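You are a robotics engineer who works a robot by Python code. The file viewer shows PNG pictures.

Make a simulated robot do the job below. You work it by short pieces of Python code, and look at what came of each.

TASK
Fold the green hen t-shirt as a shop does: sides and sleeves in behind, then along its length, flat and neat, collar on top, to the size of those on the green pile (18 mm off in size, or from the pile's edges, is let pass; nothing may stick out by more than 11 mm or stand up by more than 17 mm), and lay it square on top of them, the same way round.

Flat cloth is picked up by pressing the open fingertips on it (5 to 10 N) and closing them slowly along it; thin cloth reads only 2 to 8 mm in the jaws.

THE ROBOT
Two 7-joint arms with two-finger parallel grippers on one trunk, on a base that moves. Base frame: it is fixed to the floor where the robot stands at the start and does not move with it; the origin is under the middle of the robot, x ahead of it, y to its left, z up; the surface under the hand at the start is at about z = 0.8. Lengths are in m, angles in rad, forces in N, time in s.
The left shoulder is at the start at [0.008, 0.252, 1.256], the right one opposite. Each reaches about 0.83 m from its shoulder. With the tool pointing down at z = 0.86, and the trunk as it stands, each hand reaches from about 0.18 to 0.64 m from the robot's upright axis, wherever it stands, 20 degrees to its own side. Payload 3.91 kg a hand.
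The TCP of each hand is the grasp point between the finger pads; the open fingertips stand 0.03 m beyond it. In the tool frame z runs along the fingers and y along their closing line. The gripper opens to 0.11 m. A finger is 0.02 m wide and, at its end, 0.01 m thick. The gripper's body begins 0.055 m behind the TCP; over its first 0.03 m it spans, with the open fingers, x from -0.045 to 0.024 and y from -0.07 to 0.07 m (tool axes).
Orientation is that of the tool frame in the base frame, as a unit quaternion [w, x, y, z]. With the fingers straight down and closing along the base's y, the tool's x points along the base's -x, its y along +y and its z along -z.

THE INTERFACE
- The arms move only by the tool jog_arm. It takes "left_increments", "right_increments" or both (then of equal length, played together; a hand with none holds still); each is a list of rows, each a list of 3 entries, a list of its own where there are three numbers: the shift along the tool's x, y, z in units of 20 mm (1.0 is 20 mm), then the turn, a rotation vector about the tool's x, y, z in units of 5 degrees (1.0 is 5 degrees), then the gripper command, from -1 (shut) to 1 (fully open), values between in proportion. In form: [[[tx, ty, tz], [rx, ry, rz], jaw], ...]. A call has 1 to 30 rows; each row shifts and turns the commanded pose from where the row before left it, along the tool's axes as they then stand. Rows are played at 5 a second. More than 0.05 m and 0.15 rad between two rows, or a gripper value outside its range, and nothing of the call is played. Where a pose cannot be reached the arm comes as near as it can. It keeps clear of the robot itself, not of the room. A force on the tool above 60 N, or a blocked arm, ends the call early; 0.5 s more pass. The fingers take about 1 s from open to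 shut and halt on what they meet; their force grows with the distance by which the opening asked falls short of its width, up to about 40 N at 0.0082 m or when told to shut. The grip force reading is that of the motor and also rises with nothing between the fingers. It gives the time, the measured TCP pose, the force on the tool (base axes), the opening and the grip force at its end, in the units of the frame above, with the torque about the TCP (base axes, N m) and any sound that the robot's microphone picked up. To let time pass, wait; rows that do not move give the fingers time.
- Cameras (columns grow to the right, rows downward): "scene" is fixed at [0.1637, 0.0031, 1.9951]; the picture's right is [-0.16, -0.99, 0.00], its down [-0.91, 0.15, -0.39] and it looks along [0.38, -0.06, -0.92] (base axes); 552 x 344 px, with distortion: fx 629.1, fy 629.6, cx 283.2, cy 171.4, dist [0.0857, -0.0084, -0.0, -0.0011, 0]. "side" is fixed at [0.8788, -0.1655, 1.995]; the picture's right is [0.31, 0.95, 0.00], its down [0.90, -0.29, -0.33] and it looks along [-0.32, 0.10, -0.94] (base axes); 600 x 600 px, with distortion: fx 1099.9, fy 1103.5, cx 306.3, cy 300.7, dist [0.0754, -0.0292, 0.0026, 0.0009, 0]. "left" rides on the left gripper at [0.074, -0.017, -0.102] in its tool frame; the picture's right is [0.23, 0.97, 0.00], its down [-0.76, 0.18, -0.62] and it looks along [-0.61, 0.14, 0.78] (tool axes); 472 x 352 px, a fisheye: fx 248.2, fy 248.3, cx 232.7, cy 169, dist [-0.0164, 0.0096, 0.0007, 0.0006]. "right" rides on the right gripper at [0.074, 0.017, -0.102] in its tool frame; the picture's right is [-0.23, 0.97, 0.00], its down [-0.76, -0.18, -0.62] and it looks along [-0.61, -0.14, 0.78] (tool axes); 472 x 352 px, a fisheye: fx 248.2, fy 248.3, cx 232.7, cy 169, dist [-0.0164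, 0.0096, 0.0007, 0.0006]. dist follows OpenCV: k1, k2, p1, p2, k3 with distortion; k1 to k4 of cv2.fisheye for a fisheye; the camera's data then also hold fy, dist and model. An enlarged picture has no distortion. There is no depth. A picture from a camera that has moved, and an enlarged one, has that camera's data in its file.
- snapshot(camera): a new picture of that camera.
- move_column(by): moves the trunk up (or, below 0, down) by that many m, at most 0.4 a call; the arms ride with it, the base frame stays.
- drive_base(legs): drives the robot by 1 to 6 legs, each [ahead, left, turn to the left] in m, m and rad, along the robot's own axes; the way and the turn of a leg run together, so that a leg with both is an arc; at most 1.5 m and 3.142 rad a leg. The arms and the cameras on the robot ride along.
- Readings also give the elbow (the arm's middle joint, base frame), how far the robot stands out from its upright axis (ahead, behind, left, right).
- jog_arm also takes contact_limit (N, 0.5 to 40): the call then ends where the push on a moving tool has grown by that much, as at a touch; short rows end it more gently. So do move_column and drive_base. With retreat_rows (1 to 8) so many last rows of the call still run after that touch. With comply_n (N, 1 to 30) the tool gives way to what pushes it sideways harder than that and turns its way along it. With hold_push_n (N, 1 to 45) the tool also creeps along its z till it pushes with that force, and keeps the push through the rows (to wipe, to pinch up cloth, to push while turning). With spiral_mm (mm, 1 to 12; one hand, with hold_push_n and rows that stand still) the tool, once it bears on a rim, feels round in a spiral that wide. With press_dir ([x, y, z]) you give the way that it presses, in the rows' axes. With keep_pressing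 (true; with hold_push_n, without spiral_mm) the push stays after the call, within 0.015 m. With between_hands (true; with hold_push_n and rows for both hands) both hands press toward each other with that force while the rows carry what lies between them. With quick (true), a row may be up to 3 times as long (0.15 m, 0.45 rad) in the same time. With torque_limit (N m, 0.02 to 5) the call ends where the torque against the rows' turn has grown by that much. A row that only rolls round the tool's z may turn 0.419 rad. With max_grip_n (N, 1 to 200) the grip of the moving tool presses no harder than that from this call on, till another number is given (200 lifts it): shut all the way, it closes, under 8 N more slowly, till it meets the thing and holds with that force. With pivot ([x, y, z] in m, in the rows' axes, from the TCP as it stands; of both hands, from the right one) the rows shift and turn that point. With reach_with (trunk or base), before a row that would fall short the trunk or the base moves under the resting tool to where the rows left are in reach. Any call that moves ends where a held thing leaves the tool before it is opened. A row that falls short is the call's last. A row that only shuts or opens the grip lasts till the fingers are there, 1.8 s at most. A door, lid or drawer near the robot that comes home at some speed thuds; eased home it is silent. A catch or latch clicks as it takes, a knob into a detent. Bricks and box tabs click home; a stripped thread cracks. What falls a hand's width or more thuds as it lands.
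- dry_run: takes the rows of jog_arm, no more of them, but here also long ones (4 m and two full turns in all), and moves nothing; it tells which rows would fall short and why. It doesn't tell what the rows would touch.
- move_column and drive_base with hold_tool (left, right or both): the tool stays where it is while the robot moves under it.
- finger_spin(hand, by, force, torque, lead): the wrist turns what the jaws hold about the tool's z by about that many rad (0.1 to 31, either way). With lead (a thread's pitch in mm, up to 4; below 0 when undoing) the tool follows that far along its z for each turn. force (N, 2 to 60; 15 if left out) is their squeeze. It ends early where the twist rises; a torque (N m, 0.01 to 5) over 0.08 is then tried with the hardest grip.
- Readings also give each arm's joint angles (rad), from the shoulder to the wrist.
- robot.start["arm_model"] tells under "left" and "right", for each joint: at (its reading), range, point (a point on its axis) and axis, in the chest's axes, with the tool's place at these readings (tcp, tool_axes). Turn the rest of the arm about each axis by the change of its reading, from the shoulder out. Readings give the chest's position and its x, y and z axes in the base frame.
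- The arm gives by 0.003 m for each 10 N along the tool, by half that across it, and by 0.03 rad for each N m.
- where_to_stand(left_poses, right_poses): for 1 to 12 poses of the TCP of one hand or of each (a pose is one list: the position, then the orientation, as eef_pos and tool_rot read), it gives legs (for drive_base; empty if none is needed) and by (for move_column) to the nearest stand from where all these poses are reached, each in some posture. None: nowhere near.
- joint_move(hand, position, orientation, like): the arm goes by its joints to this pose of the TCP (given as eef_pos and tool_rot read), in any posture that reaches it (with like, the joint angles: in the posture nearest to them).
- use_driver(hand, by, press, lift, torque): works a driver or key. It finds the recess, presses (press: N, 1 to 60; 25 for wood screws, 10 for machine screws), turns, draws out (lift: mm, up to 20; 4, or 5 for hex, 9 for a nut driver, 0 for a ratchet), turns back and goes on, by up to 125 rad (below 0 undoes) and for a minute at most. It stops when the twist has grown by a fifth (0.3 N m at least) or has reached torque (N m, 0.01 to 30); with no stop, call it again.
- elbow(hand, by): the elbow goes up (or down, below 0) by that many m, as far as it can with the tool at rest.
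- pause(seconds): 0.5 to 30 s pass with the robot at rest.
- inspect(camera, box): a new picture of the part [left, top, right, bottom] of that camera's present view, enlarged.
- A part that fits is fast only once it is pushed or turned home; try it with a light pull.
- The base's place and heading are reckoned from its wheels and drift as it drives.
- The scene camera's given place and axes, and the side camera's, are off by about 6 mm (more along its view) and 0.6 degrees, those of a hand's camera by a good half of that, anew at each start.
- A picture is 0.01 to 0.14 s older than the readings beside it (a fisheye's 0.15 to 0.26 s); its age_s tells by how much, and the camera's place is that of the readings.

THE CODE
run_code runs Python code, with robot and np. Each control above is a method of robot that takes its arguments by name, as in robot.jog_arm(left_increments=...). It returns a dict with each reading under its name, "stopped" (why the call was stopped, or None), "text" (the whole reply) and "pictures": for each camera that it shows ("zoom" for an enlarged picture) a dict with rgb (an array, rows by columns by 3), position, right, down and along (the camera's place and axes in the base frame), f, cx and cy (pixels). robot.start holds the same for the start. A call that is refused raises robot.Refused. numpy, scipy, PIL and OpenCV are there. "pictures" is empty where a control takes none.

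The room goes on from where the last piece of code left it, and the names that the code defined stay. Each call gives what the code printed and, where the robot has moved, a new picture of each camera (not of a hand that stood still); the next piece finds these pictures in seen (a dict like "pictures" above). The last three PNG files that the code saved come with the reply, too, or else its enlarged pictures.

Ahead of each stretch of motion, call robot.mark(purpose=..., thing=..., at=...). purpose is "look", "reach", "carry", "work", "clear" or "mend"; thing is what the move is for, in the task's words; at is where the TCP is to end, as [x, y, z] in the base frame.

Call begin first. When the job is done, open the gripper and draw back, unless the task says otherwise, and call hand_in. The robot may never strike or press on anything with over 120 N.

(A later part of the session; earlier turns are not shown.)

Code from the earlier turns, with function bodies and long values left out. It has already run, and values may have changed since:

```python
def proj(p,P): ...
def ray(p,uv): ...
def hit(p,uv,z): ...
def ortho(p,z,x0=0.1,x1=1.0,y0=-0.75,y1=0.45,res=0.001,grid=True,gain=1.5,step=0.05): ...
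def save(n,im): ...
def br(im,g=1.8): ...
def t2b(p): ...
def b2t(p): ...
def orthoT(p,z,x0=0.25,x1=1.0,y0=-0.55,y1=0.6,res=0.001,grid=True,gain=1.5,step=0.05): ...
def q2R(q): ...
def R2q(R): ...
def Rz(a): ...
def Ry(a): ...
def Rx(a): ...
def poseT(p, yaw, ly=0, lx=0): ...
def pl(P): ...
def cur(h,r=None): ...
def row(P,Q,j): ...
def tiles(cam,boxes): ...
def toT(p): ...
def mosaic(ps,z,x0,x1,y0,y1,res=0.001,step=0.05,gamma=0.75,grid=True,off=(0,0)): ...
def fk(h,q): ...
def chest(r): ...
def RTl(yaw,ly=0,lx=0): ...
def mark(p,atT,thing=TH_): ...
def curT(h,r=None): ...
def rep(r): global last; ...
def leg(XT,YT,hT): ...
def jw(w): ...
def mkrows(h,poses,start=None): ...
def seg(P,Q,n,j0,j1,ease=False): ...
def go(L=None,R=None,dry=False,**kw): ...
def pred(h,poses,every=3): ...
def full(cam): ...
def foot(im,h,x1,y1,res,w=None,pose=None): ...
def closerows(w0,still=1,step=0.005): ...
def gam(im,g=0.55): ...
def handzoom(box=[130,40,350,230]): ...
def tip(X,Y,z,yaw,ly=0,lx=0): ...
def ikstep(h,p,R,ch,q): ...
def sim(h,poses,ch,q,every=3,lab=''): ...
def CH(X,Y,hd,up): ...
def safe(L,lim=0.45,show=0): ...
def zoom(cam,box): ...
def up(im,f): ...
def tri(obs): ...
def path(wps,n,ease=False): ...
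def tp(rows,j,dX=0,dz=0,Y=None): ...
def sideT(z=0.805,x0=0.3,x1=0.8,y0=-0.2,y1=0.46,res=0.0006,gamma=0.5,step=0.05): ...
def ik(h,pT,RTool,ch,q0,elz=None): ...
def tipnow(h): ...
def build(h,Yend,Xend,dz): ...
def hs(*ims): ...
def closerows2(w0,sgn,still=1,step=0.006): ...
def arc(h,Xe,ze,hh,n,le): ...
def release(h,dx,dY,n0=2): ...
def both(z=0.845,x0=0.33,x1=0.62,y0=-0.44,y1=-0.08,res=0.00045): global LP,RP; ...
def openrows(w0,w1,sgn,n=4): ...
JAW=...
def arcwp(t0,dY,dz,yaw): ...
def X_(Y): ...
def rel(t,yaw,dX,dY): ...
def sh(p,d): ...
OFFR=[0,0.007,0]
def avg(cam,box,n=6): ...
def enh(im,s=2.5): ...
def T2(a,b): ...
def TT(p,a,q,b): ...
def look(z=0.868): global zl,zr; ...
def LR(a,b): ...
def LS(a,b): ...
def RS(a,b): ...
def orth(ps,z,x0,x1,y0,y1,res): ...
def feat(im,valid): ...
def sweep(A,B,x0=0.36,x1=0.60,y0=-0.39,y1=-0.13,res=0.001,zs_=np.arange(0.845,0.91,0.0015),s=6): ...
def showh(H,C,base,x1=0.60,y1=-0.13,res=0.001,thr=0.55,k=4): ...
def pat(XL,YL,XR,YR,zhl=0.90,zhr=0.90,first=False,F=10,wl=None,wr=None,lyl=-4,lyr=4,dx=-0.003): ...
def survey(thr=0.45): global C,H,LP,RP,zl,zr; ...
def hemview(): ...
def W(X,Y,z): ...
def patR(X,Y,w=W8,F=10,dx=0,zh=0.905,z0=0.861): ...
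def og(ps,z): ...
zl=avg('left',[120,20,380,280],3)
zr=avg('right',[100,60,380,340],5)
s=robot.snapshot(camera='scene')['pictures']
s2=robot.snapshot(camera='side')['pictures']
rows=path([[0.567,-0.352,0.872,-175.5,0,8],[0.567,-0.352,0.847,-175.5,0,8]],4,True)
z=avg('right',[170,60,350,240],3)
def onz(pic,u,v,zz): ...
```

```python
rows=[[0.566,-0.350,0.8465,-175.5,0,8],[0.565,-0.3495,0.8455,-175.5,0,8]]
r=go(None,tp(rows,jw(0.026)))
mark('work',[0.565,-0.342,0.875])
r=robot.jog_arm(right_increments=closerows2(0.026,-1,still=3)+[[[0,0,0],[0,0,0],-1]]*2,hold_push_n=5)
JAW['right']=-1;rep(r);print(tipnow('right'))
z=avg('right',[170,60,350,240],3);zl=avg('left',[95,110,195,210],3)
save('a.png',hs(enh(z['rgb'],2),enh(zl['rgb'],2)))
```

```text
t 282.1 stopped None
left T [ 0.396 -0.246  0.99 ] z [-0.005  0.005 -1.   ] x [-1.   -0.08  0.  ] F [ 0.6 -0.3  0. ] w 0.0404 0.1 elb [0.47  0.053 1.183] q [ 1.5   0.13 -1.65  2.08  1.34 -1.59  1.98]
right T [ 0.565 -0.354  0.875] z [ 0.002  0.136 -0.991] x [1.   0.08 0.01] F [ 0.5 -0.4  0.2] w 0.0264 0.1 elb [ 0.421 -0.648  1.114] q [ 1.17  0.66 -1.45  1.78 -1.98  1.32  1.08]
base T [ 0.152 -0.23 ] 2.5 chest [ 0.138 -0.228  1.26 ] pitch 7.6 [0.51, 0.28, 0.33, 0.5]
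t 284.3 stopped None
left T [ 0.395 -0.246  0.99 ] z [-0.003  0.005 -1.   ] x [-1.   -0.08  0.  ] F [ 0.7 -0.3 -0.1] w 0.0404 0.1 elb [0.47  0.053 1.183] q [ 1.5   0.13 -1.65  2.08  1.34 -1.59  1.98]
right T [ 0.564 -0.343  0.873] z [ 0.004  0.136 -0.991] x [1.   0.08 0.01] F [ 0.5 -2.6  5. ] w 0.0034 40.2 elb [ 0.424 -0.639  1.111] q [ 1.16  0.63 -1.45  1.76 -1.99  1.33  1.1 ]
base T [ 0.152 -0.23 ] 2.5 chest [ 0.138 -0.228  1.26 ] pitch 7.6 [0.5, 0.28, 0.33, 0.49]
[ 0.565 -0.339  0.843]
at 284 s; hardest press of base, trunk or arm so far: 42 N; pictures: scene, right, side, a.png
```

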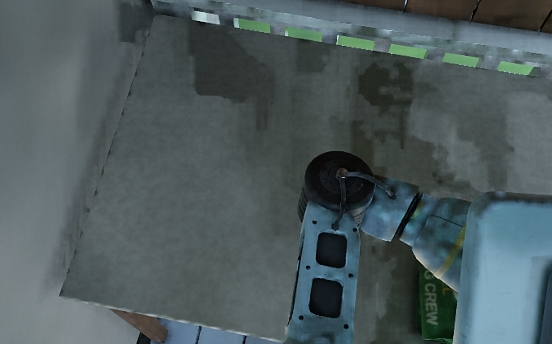

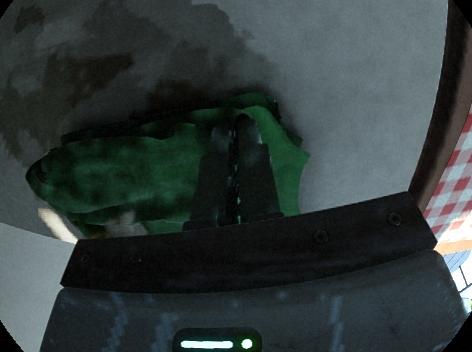

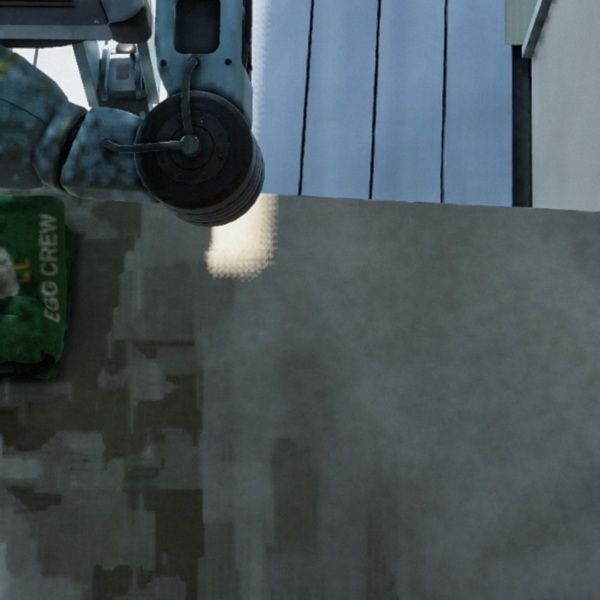

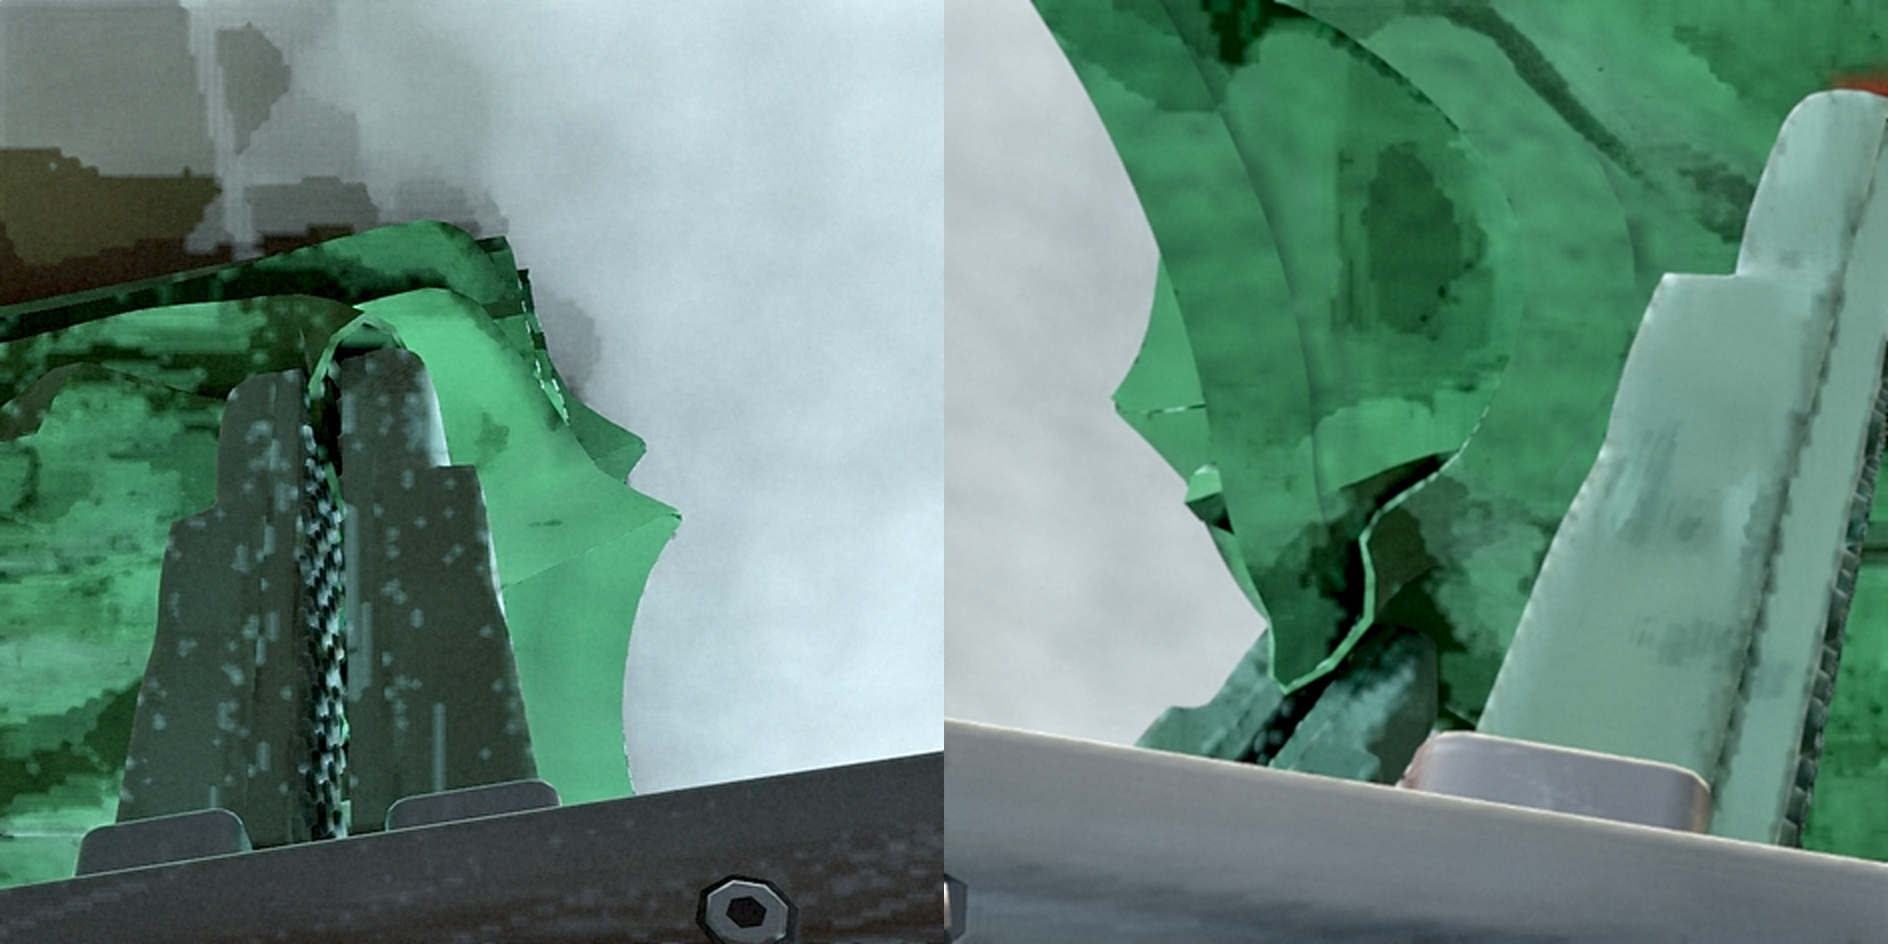

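```python
mark('work',[0.561,-0.356,0.878])
rows=path([[0.565,-0.339,0.843,-175.5,0,8],[0.565,-0.341,0.8485,-175.5,0,8],[0.562,-0.352,0.849,-175.5,0,8]],6,True)
r=go(None,tp(rows,-1));print(tipnow('right'))
z=avg('right',[170,60,350,240],3);zl=avg('left',[95,110,195,210],3)
save('a.png',hs(enh(z['rgb'],2),enh(zl['rgb'],2)))
save('b.png',sideT(z=0.86,x0=0.32,x1=0.62,y0=-0.2,y1=0.0,res=0.0004,step=0.02))
```

```text
t 285.8 stopped None
left T [ 0.396 -0.246  0.99 ] z [-0.003  0.005 -1.   ] x [-1.   -0.08  0.  ] F [ 0.6 -0.1  0.1] w 0.0404 0.0 elb [0.47  0.053 1.183] q [ 1.5   0.13 -1.65  2.08  1.34 -1.59  1.99]
right T [ 0.562 -0.356  0.877] z [-0.     0.145 -0.989] x [1.   0.08 0.01] F [ 0.6  0.7 -0.2] w 0.0034 40.5 elb [ 0.419 -0.652  1.114] q [ 1.16  0.68 -1.44  1.8  -1.98  1.32  1.08]
base T [ 0.152 -0.23 ] 2.5 chest [ 0.138 -0.228  1.26 ] pitch 7.6 [0.5, 0.28, 0.33, 0.5]
[ 0.562 -0.351  0.848]
at 286 s; hardest press of base, trunk or arm so far: 42 N; pictures: scene, right, side, a.png, b.png
```

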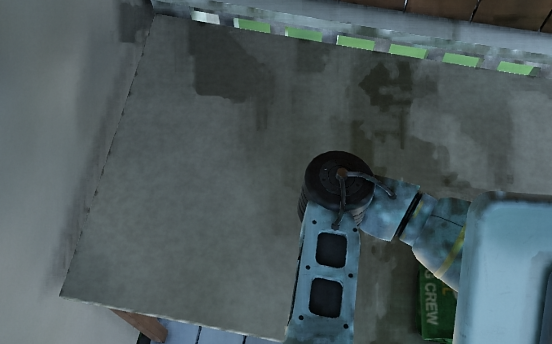

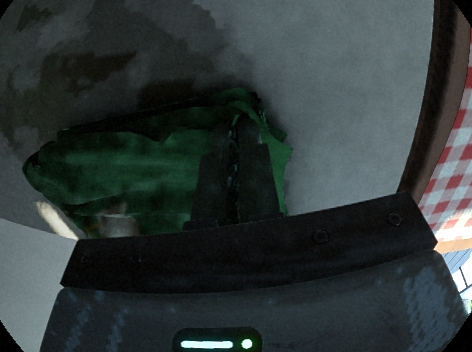

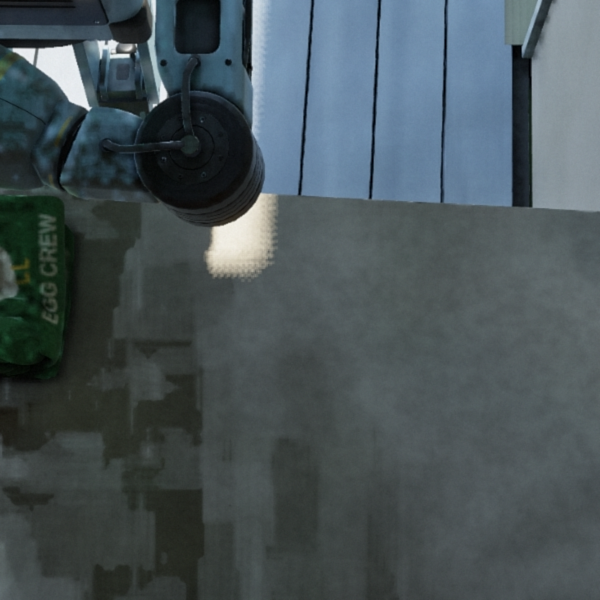

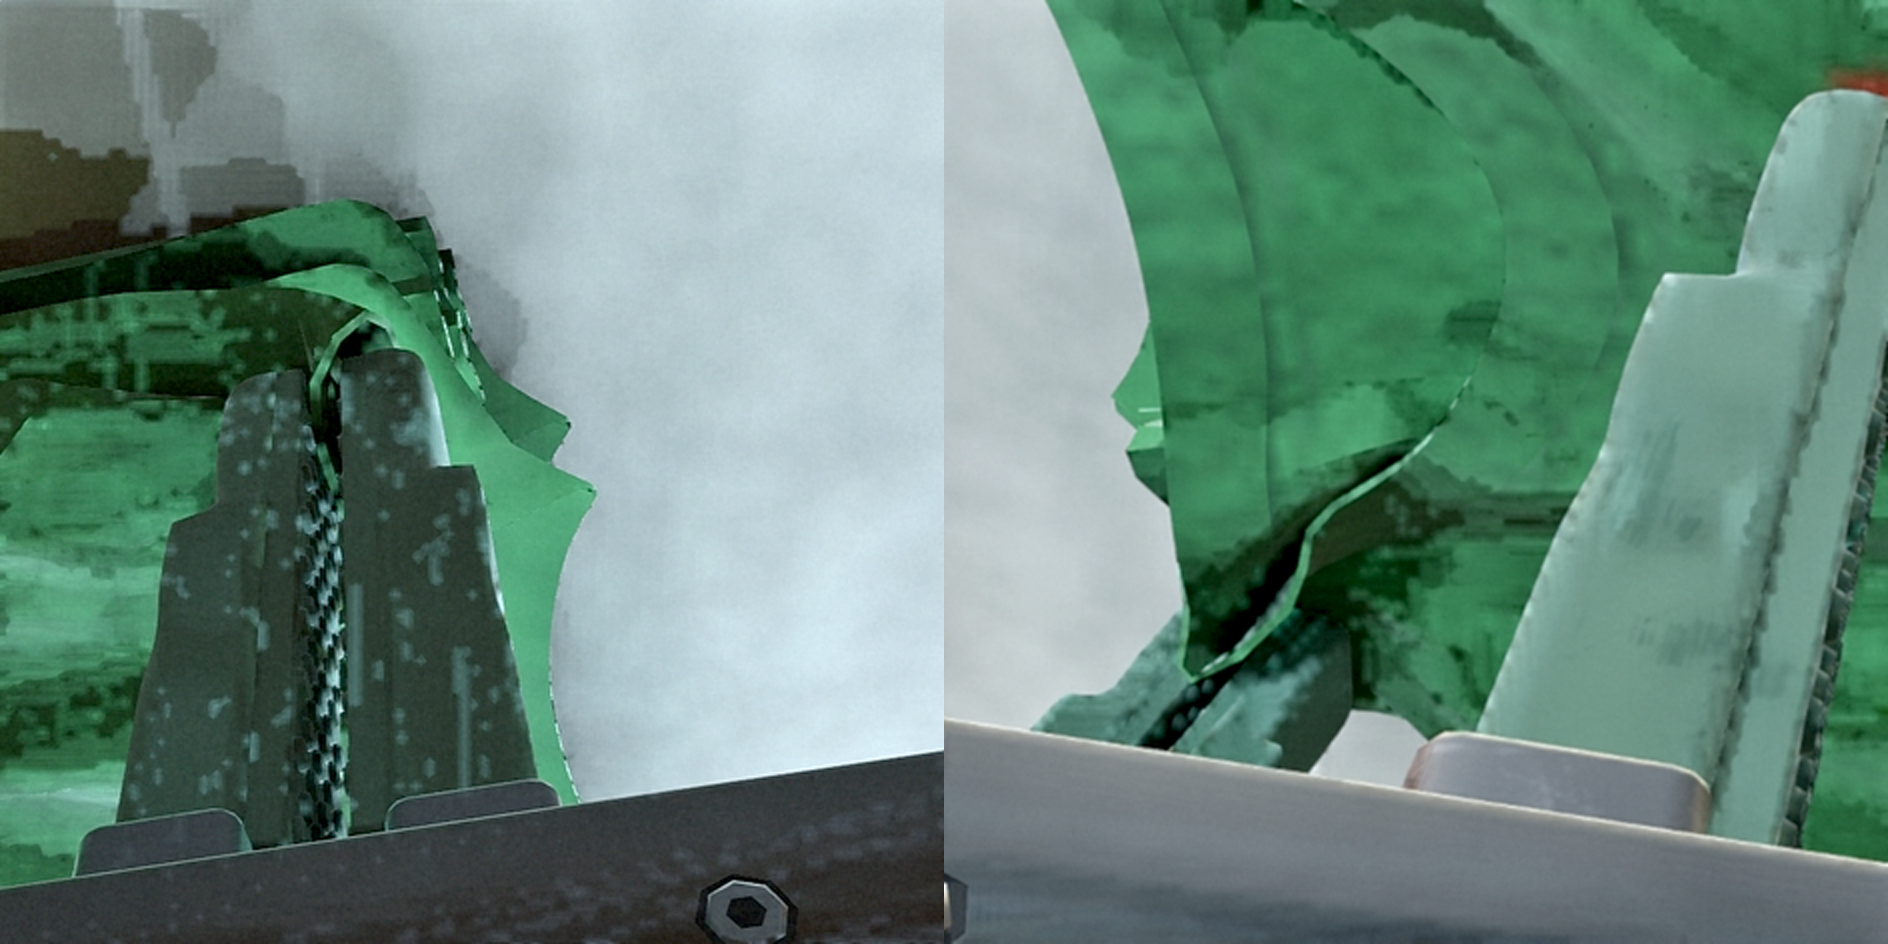

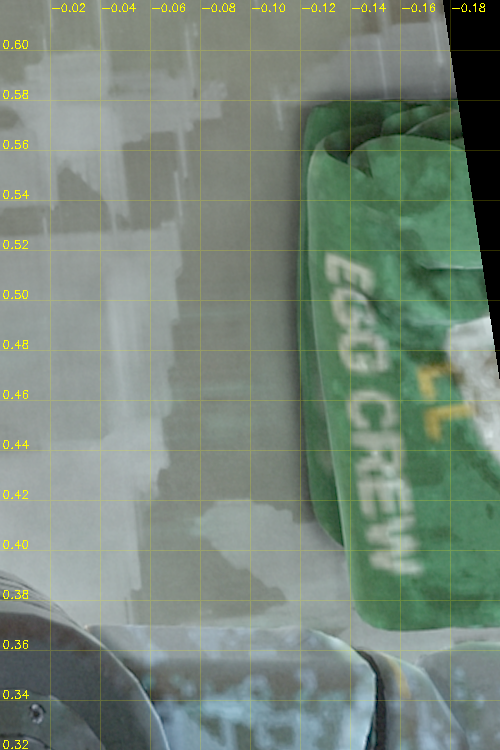

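```python
mark('work',[0.560,-0.363,0.877])
rows=path([[0.562,-0.3515,0.848,-175.5,0,8],[0.560,-0.359,0.848,-175.5,0,8]],3,True)
r=go(None,tp(rows,-1));print(tipnow('right'))
z=avg('right',[170,60,350,240],3);zl=avg('left',[95,110,195,210],3)
save('a.png',hs(enh(z['rgb'],2),enh(zl['rgb'],2)))
save('b.png',sideT(z=0.86,x0=0.32,x1=0.62,y0=-0.2,y1=0.0,res=0.0004,step=0.02))
```

```text
t 286.8 stopped None
left T [ 0.396 -0.246  0.99 ] z [-0.005  0.005 -1.   ] x [-1.   -0.08  0.  ] F [ 0.6 -0.4  0.2] w 0.0404 0.1 elb [0.47  0.053 1.183] q [ 1.5   0.13 -1.65  2.08  1.34 -1.59  1.98]
right T [ 0.56  -0.363  0.878] z [ 0.004  0.138 -0.99 ] x [1.   0.08 0.01] F [ 0.2  0.9 -0.5] w 0.0034 40.2 elb [ 0.415 -0.657  1.116] q [ 1.16  0.7  -1.44  1.81 -1.98  1.32  1.08]
base T [ 0.152 -0.23 ] 2.5 chest [ 0.138 -0.228  1.26 ] pitch 7.6 [0.5, 0.28, 0.33, 0.51]
[ 0.56  -0.359  0.848]
at 287 s; hardest press of base, trunk or arm so far: 42 N; pictures: scene, right, side, a.png, b.png
```

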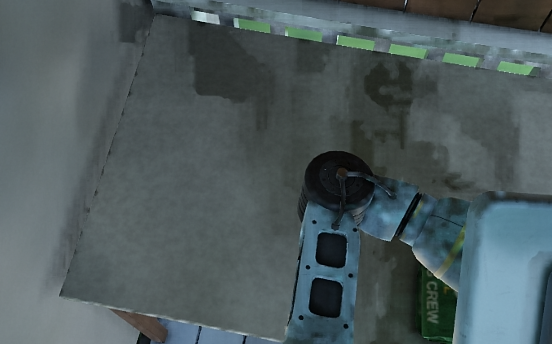

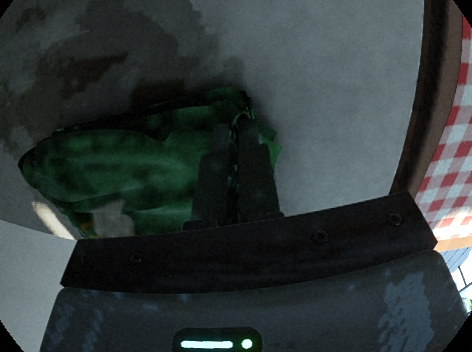

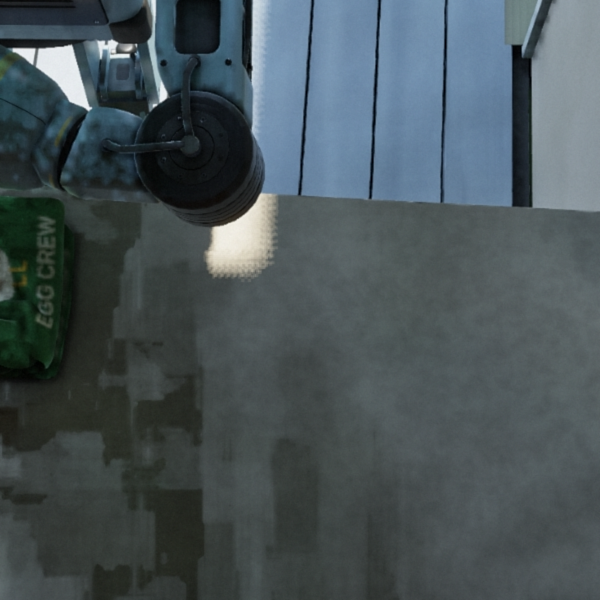

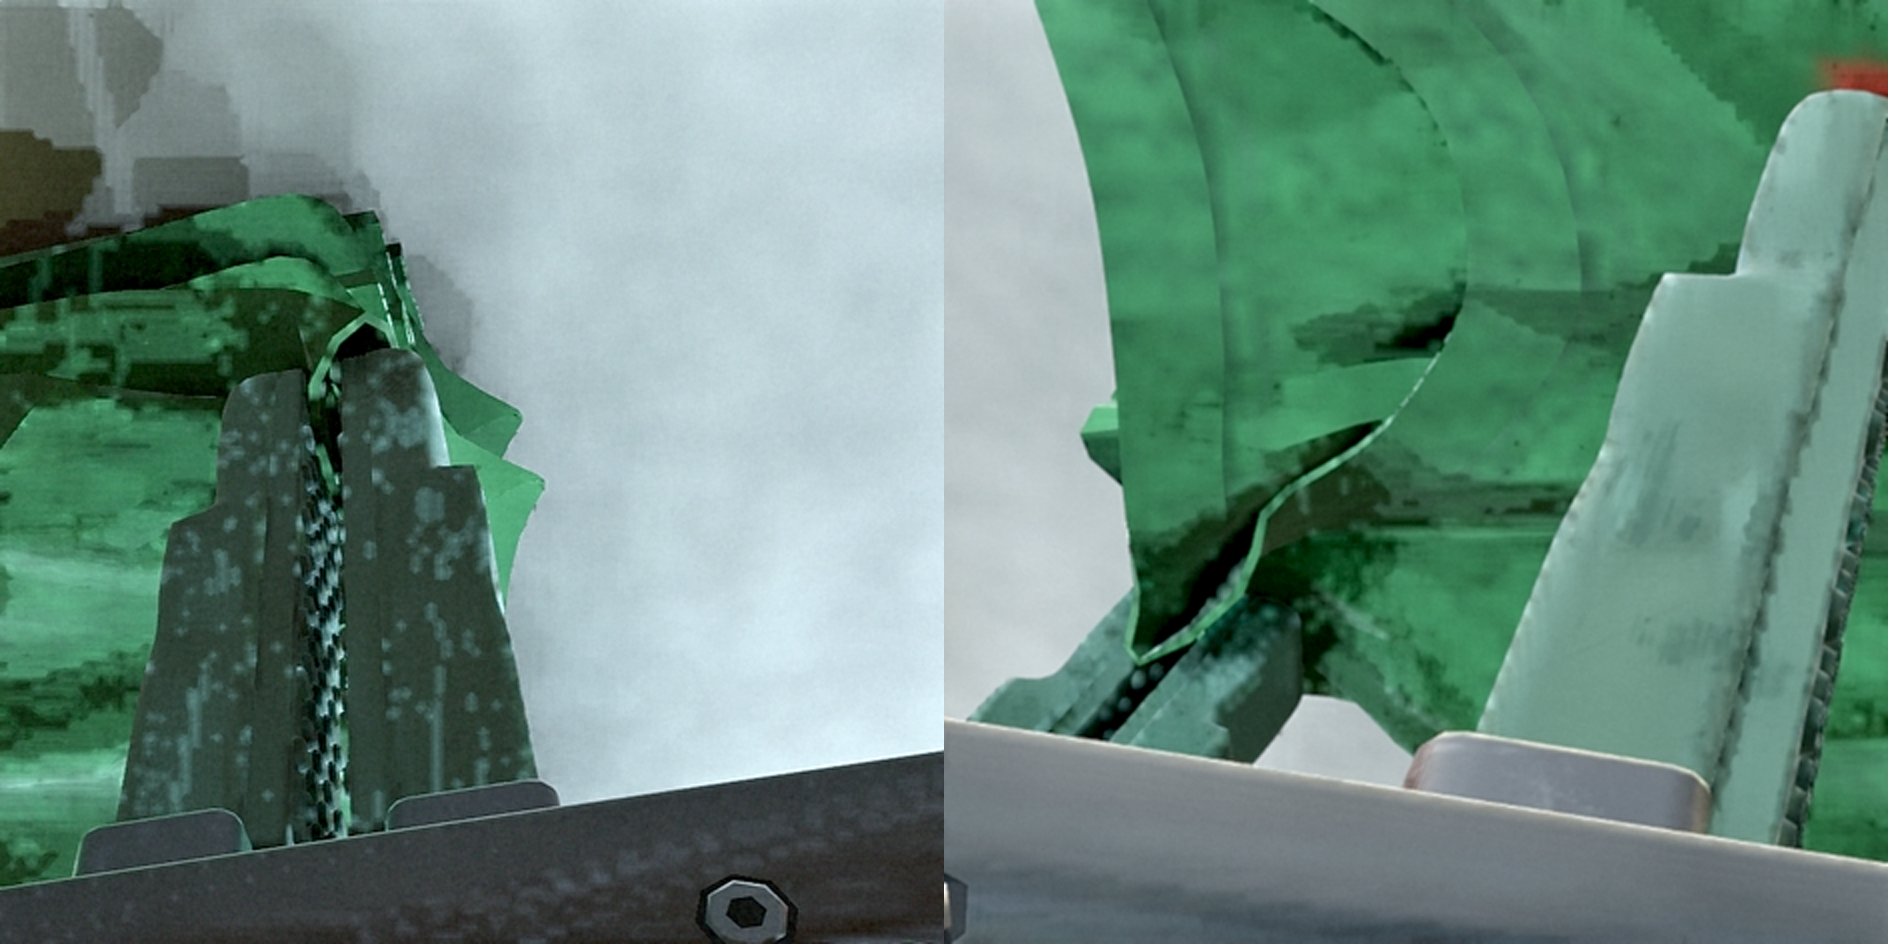

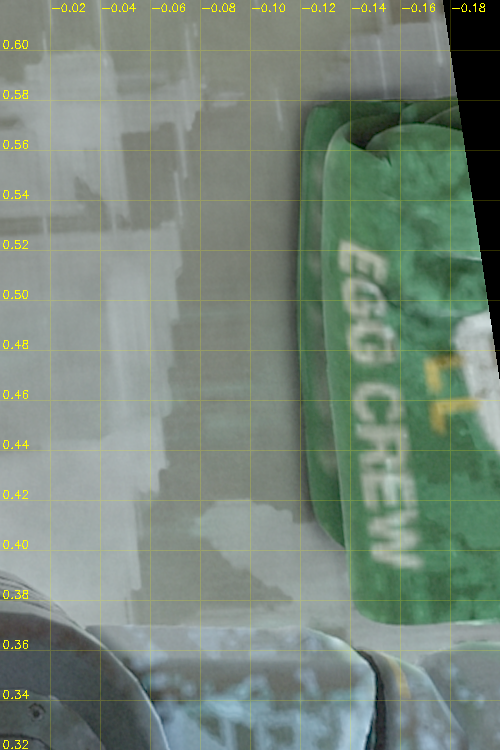

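```python
mark('clear',[0.560,-0.375,0.92])
R=[]
R+=tp([[0.560,-0.359,0.8465,-175.5,0,8]],-1)
for w in (0.013,0.019,0.025,0.030):
    R+=tp([[0.560,-0.359-(w-0.0034)/2,0.8465-(w-0.0034)/2*0.0,-175.5,0,8]],jw(w))
R+=tp(path([[0.560,-0.3723,0.8465,-175.5,0,8],[0.560,-0.374,0.865,-175.5,0,8],[0.560,-0.372,0.895,-175.5,0,6]],5,True),jw(0.03))
r=go(None,R);print(tipnow('right'))
z=avg('right',[170,60,350,240],3);zl=avg('left',[95,110,195,210],3)
save('a.png',hs(enh(z['rgb'],2),enh(zl['rgb'],2)))
save('b.png',sideT(z=0.86,x0=0.32,x1=0.62,y0=-0.2,y1=0.0,res=0.0004,step=0.02))
```

```text
t 289.4 stopped None
left T [ 0.396 -0.246  0.99 ] z [-0.005  0.005 -1.   ] x [-1.   -0.08  0.  ] F [ 0.5 -0.1  0. ] w 0.0404 0.0 elb [0.47  0.053 1.183] q [ 1.5   0.13 -1.65  2.08  1.34 -1.59  1.98]
right T [ 0.56  -0.376  0.924] z [-0.008  0.107 -0.994] x [1.   0.09 0.  ] F [ 0.6  0.1 -0.7] w 0.0297 0.0 elb [ 0.418 -0.668  1.138] q [ 1.23  0.74 -1.4   1.89 -1.91  1.43  1.09]
base T [ 0.152 -0.23 ] 2.5 chest [ 0.138 -0.228  1.26 ] pitch 7.6 [0.5, 0.28, 0.33, 0.52]
[ 0.56  -0.372  0.894]
at 289 s; hardest press of base, trunk or arm so far: 42 N; pictures: scene, right, side, a.png, b.png
```

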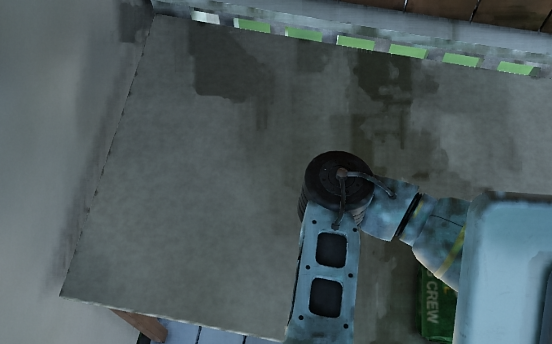

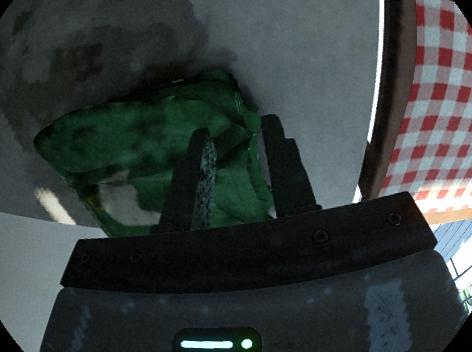

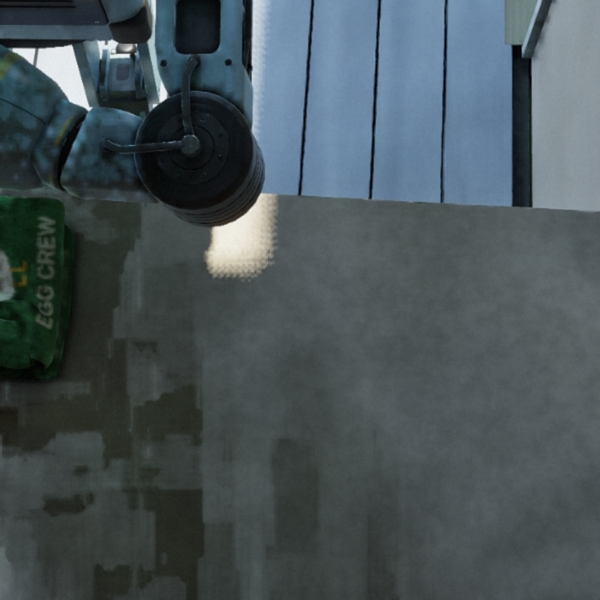

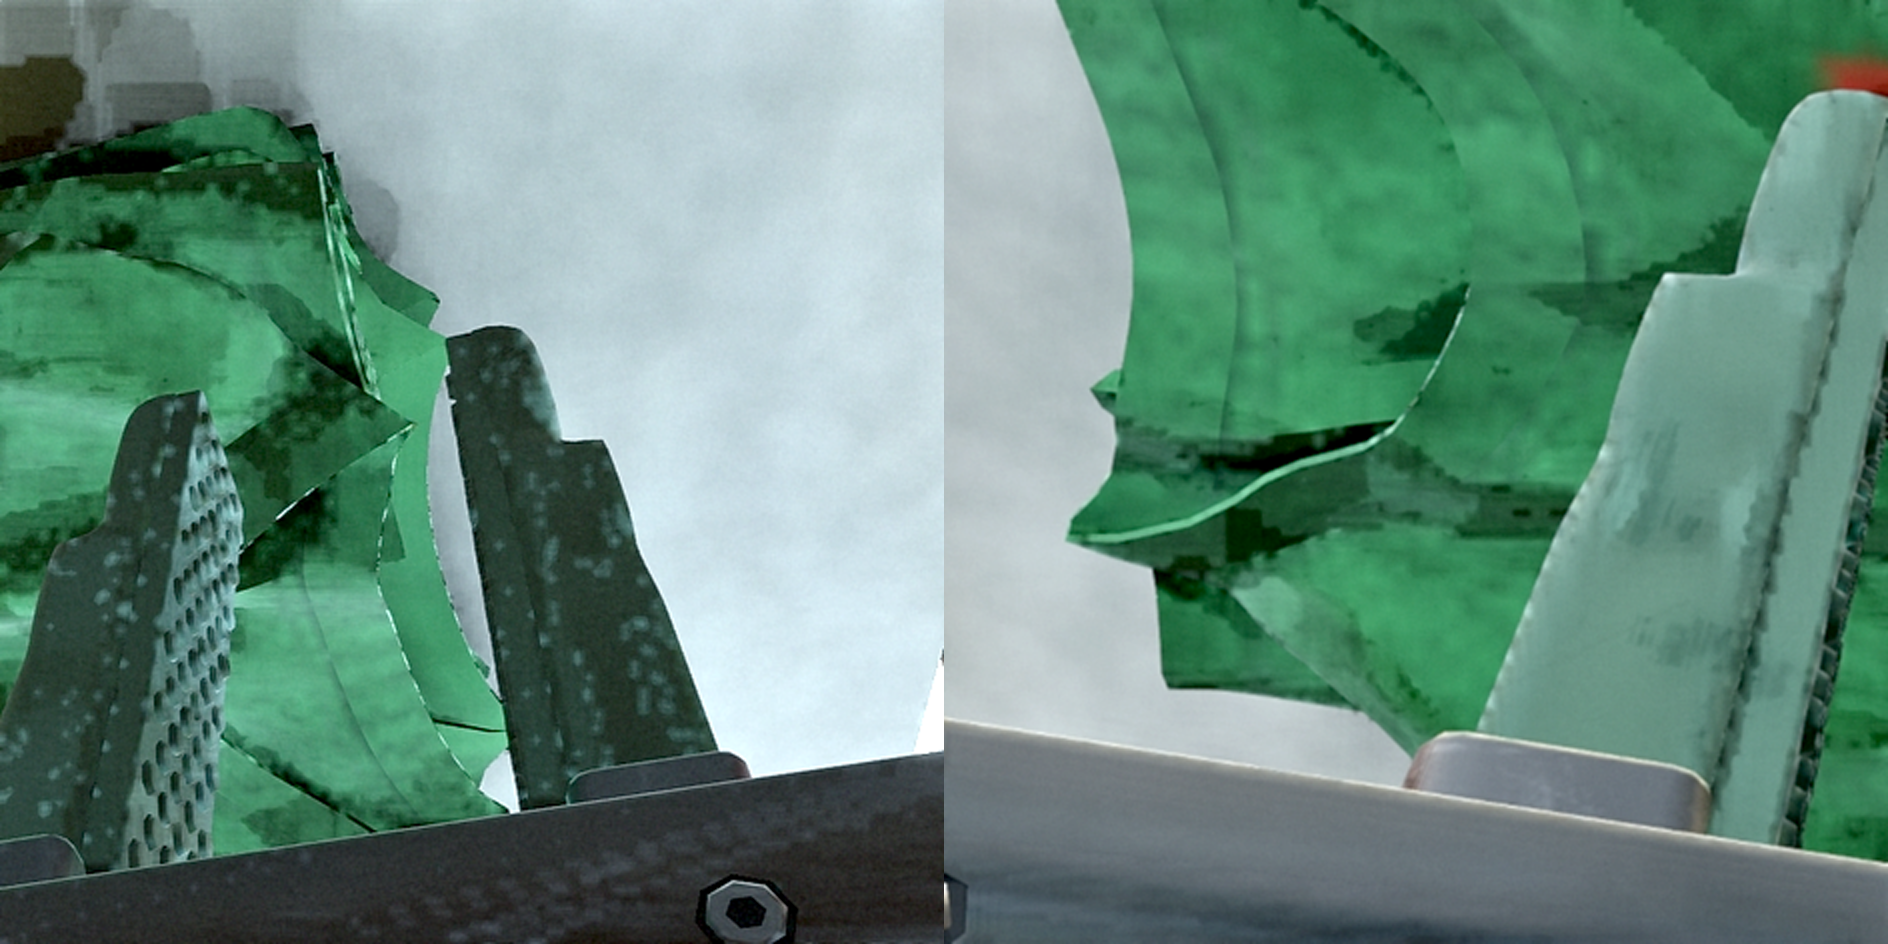

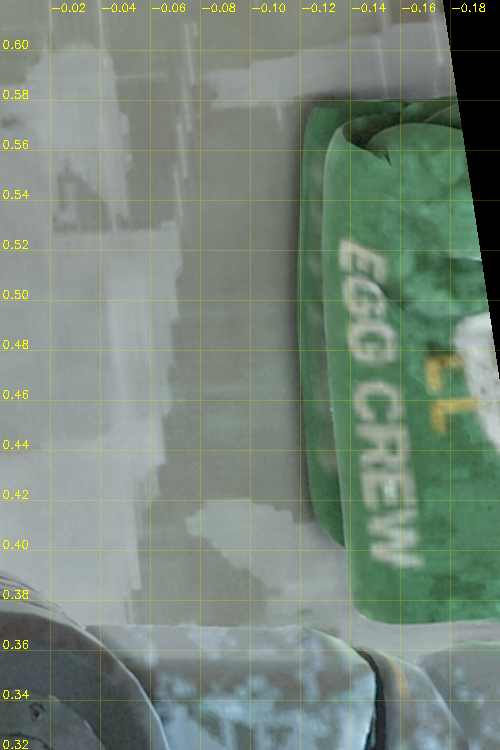

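```python
mark('look',[0.552,-0.24,0.985])
r=go(None,tp(path([[0.560,-0.372,0.895,-175.5,0,6],[0.557,-0.33,0.935,-175.5,0,3],[0.552,-0.24,0.955,-175.5,0,0]],8,True),jw(0.04)))
survey()
```

```text
t 291.4 stopped None
left T [ 0.396 -0.246  0.99 ] z [-0.005  0.005 -1.   ] x [-1.   -0.08  0.  ] F [ 0.5 -0.1  0. ] w 0.0404 0.0 elb [0.47  0.053 1.183] q [ 1.5   0.13 -1.65  2.08  1.34 -1.59  1.98]
right T [ 0.552 -0.239  0.985] z [ 0.003 -0.003 -1.   ] x [1.   0.08 0.  ] F [ 0.5 -0.5 -0.4] w 0.0397 0.0 elb [ 0.482 -0.539  1.152] q [ 1.37  0.32 -1.41  1.75 -1.88  1.68  1.36]
base T [ 0.152 -0.23 ] 2.5 chest [ 0.138 -0.228  1.26 ] pitch 7.6 [0.5, 0.28, 0.33, 0.39]
at 291 s; hardest press of base, trunk or arm so far: 42 N; pictures: scene, right, side, a.png, c.png, b.png
```

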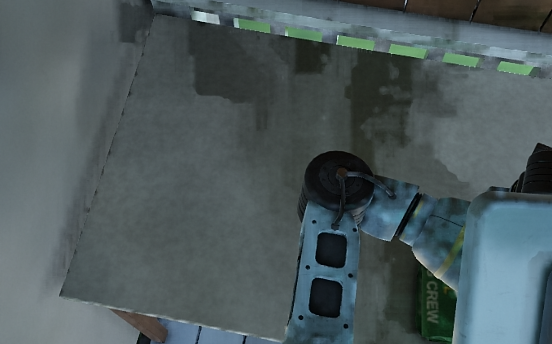

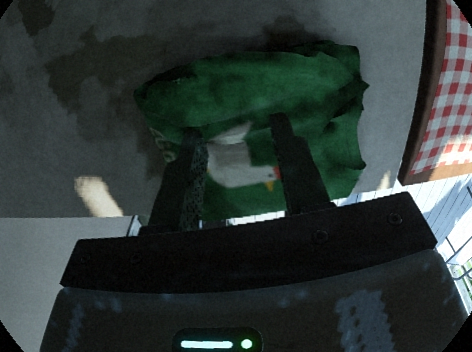

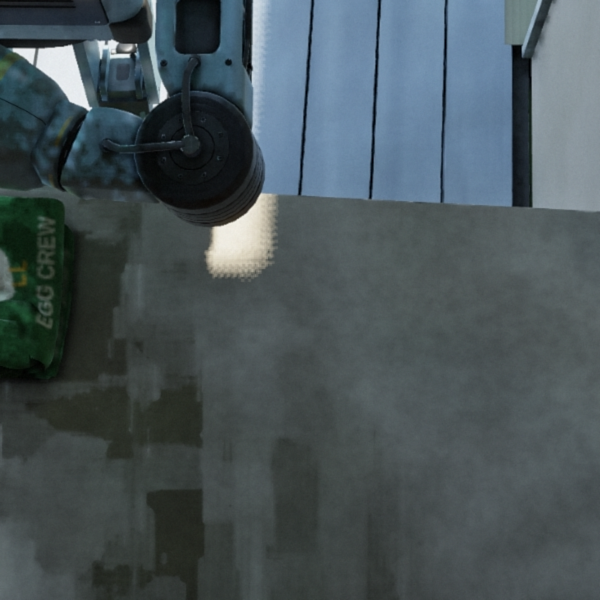

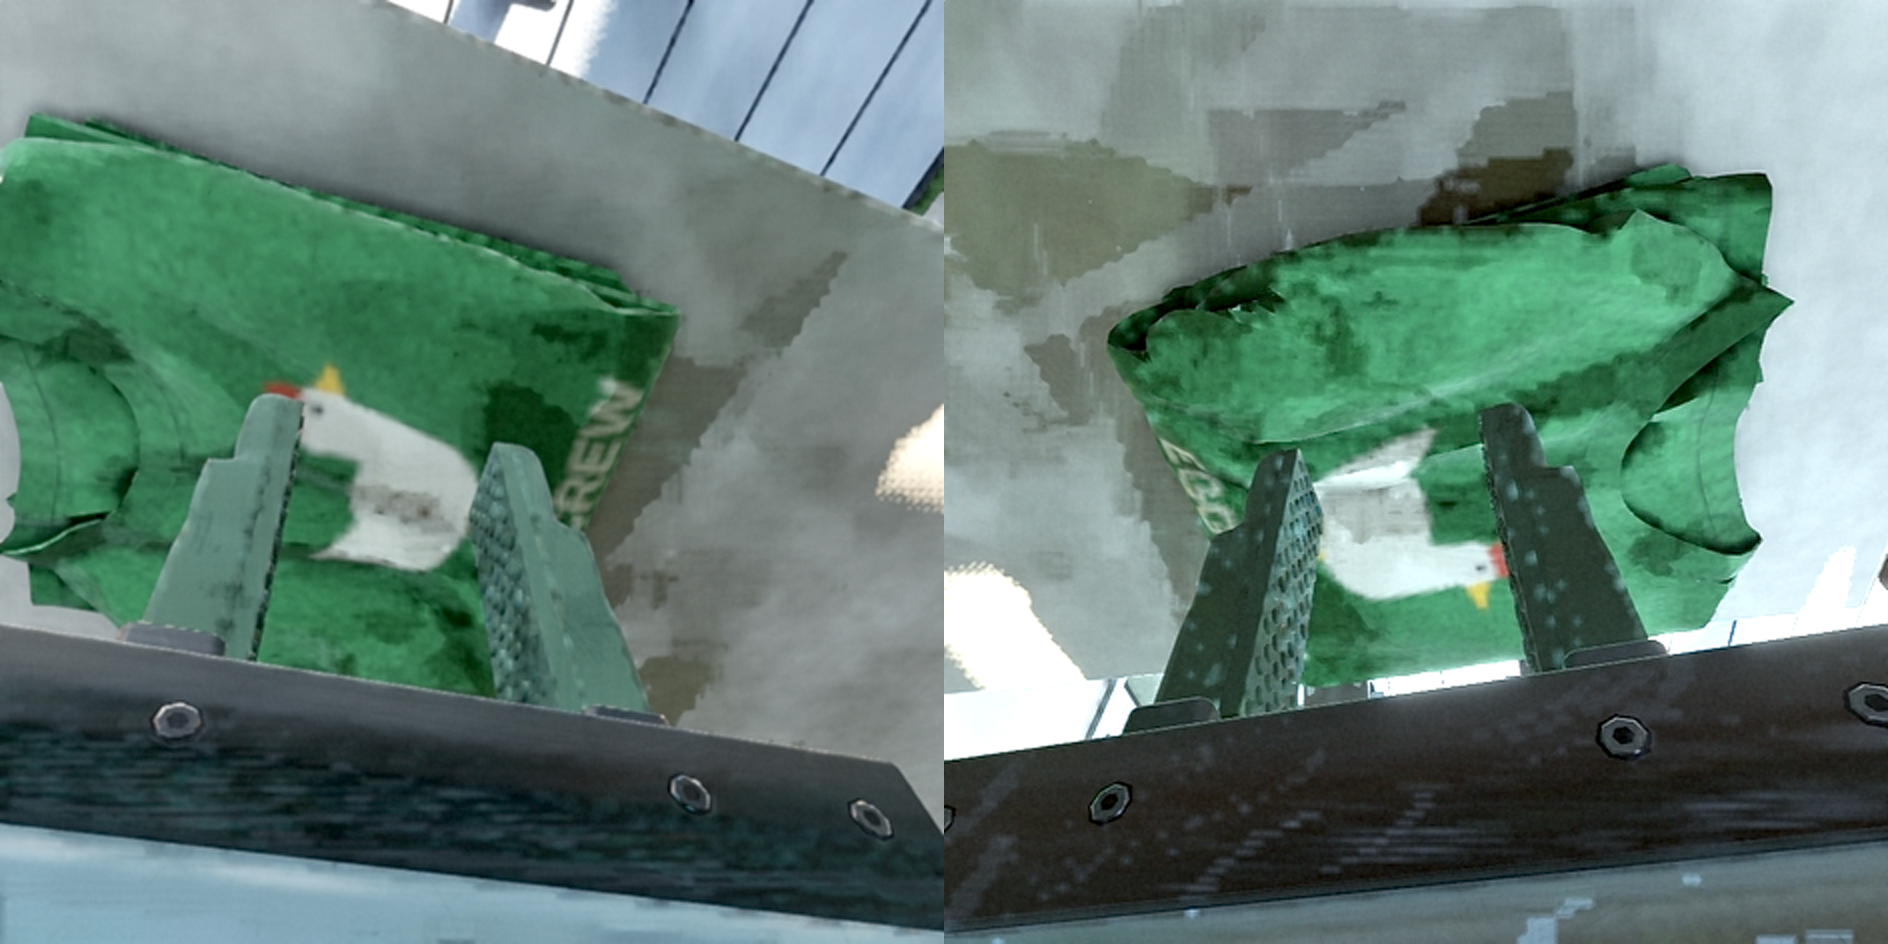

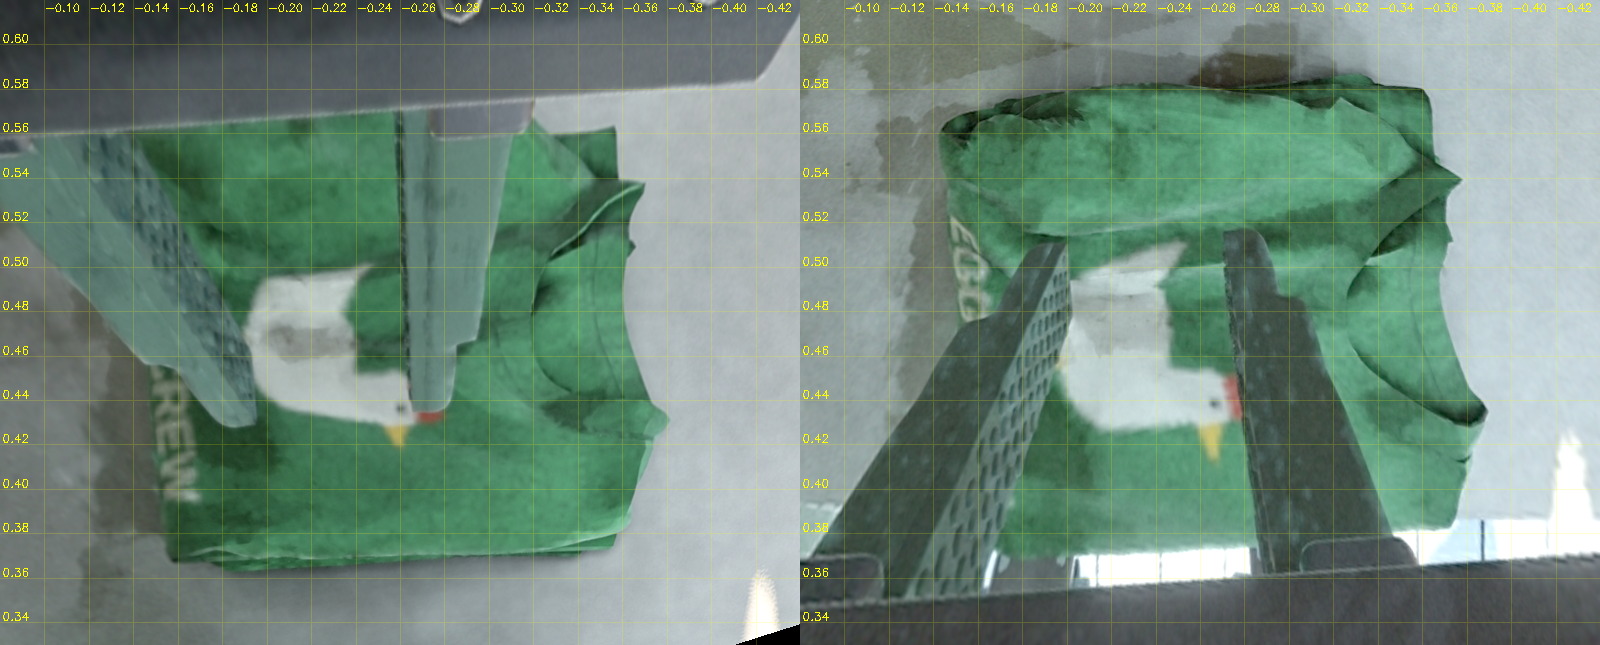

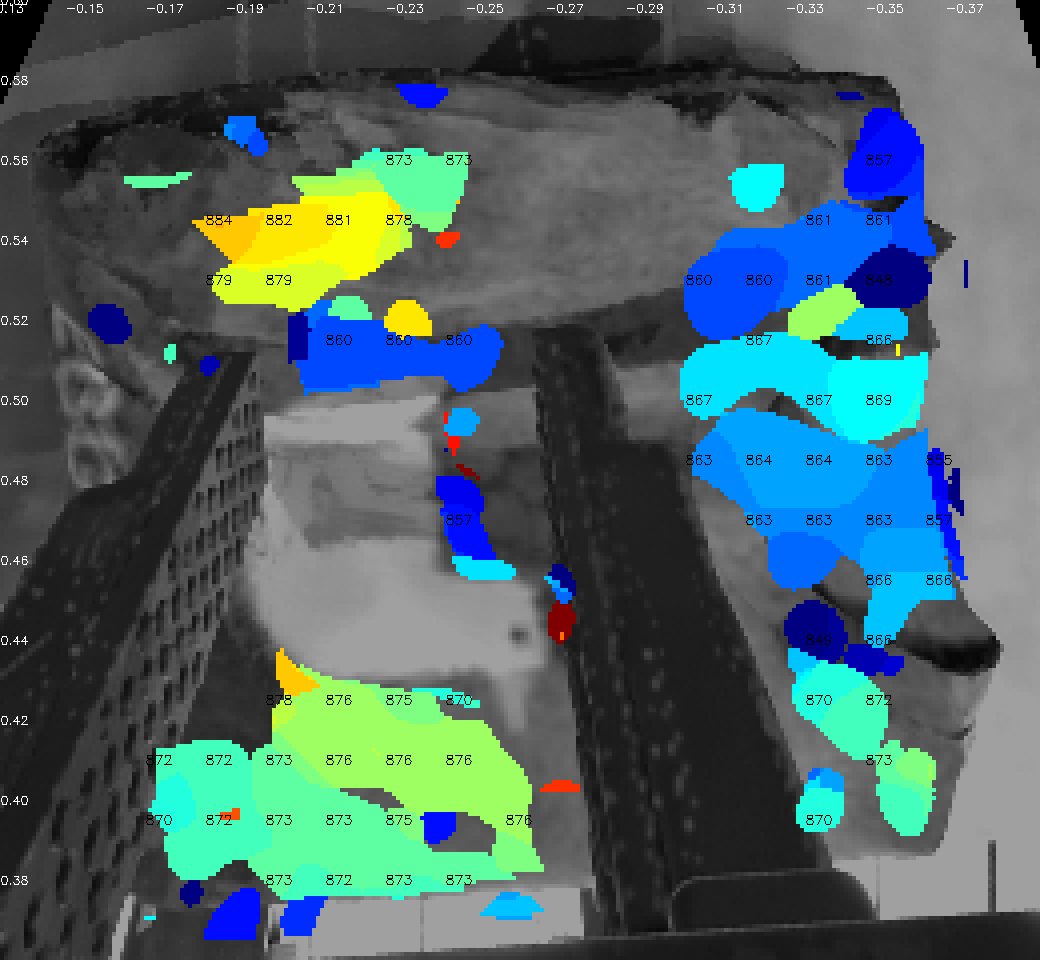

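```python
print(OFFR)
zl=avg('left',[190,110,330,250],8);zr=avg('right',[125,35,265,175],12)
save('a.png',hs(enh(zl['rgb'],2),enh(zr['rgb'],2)))
zs=avg('side',[0,290,110,400],10);save('b.png',enh(zs['rgb'],1.5))
```

```text
[0, 0.007, 0]
at 291 s; hardest press of base, trunk or arm so far: 42 N; pictures: a.png, b.png
```

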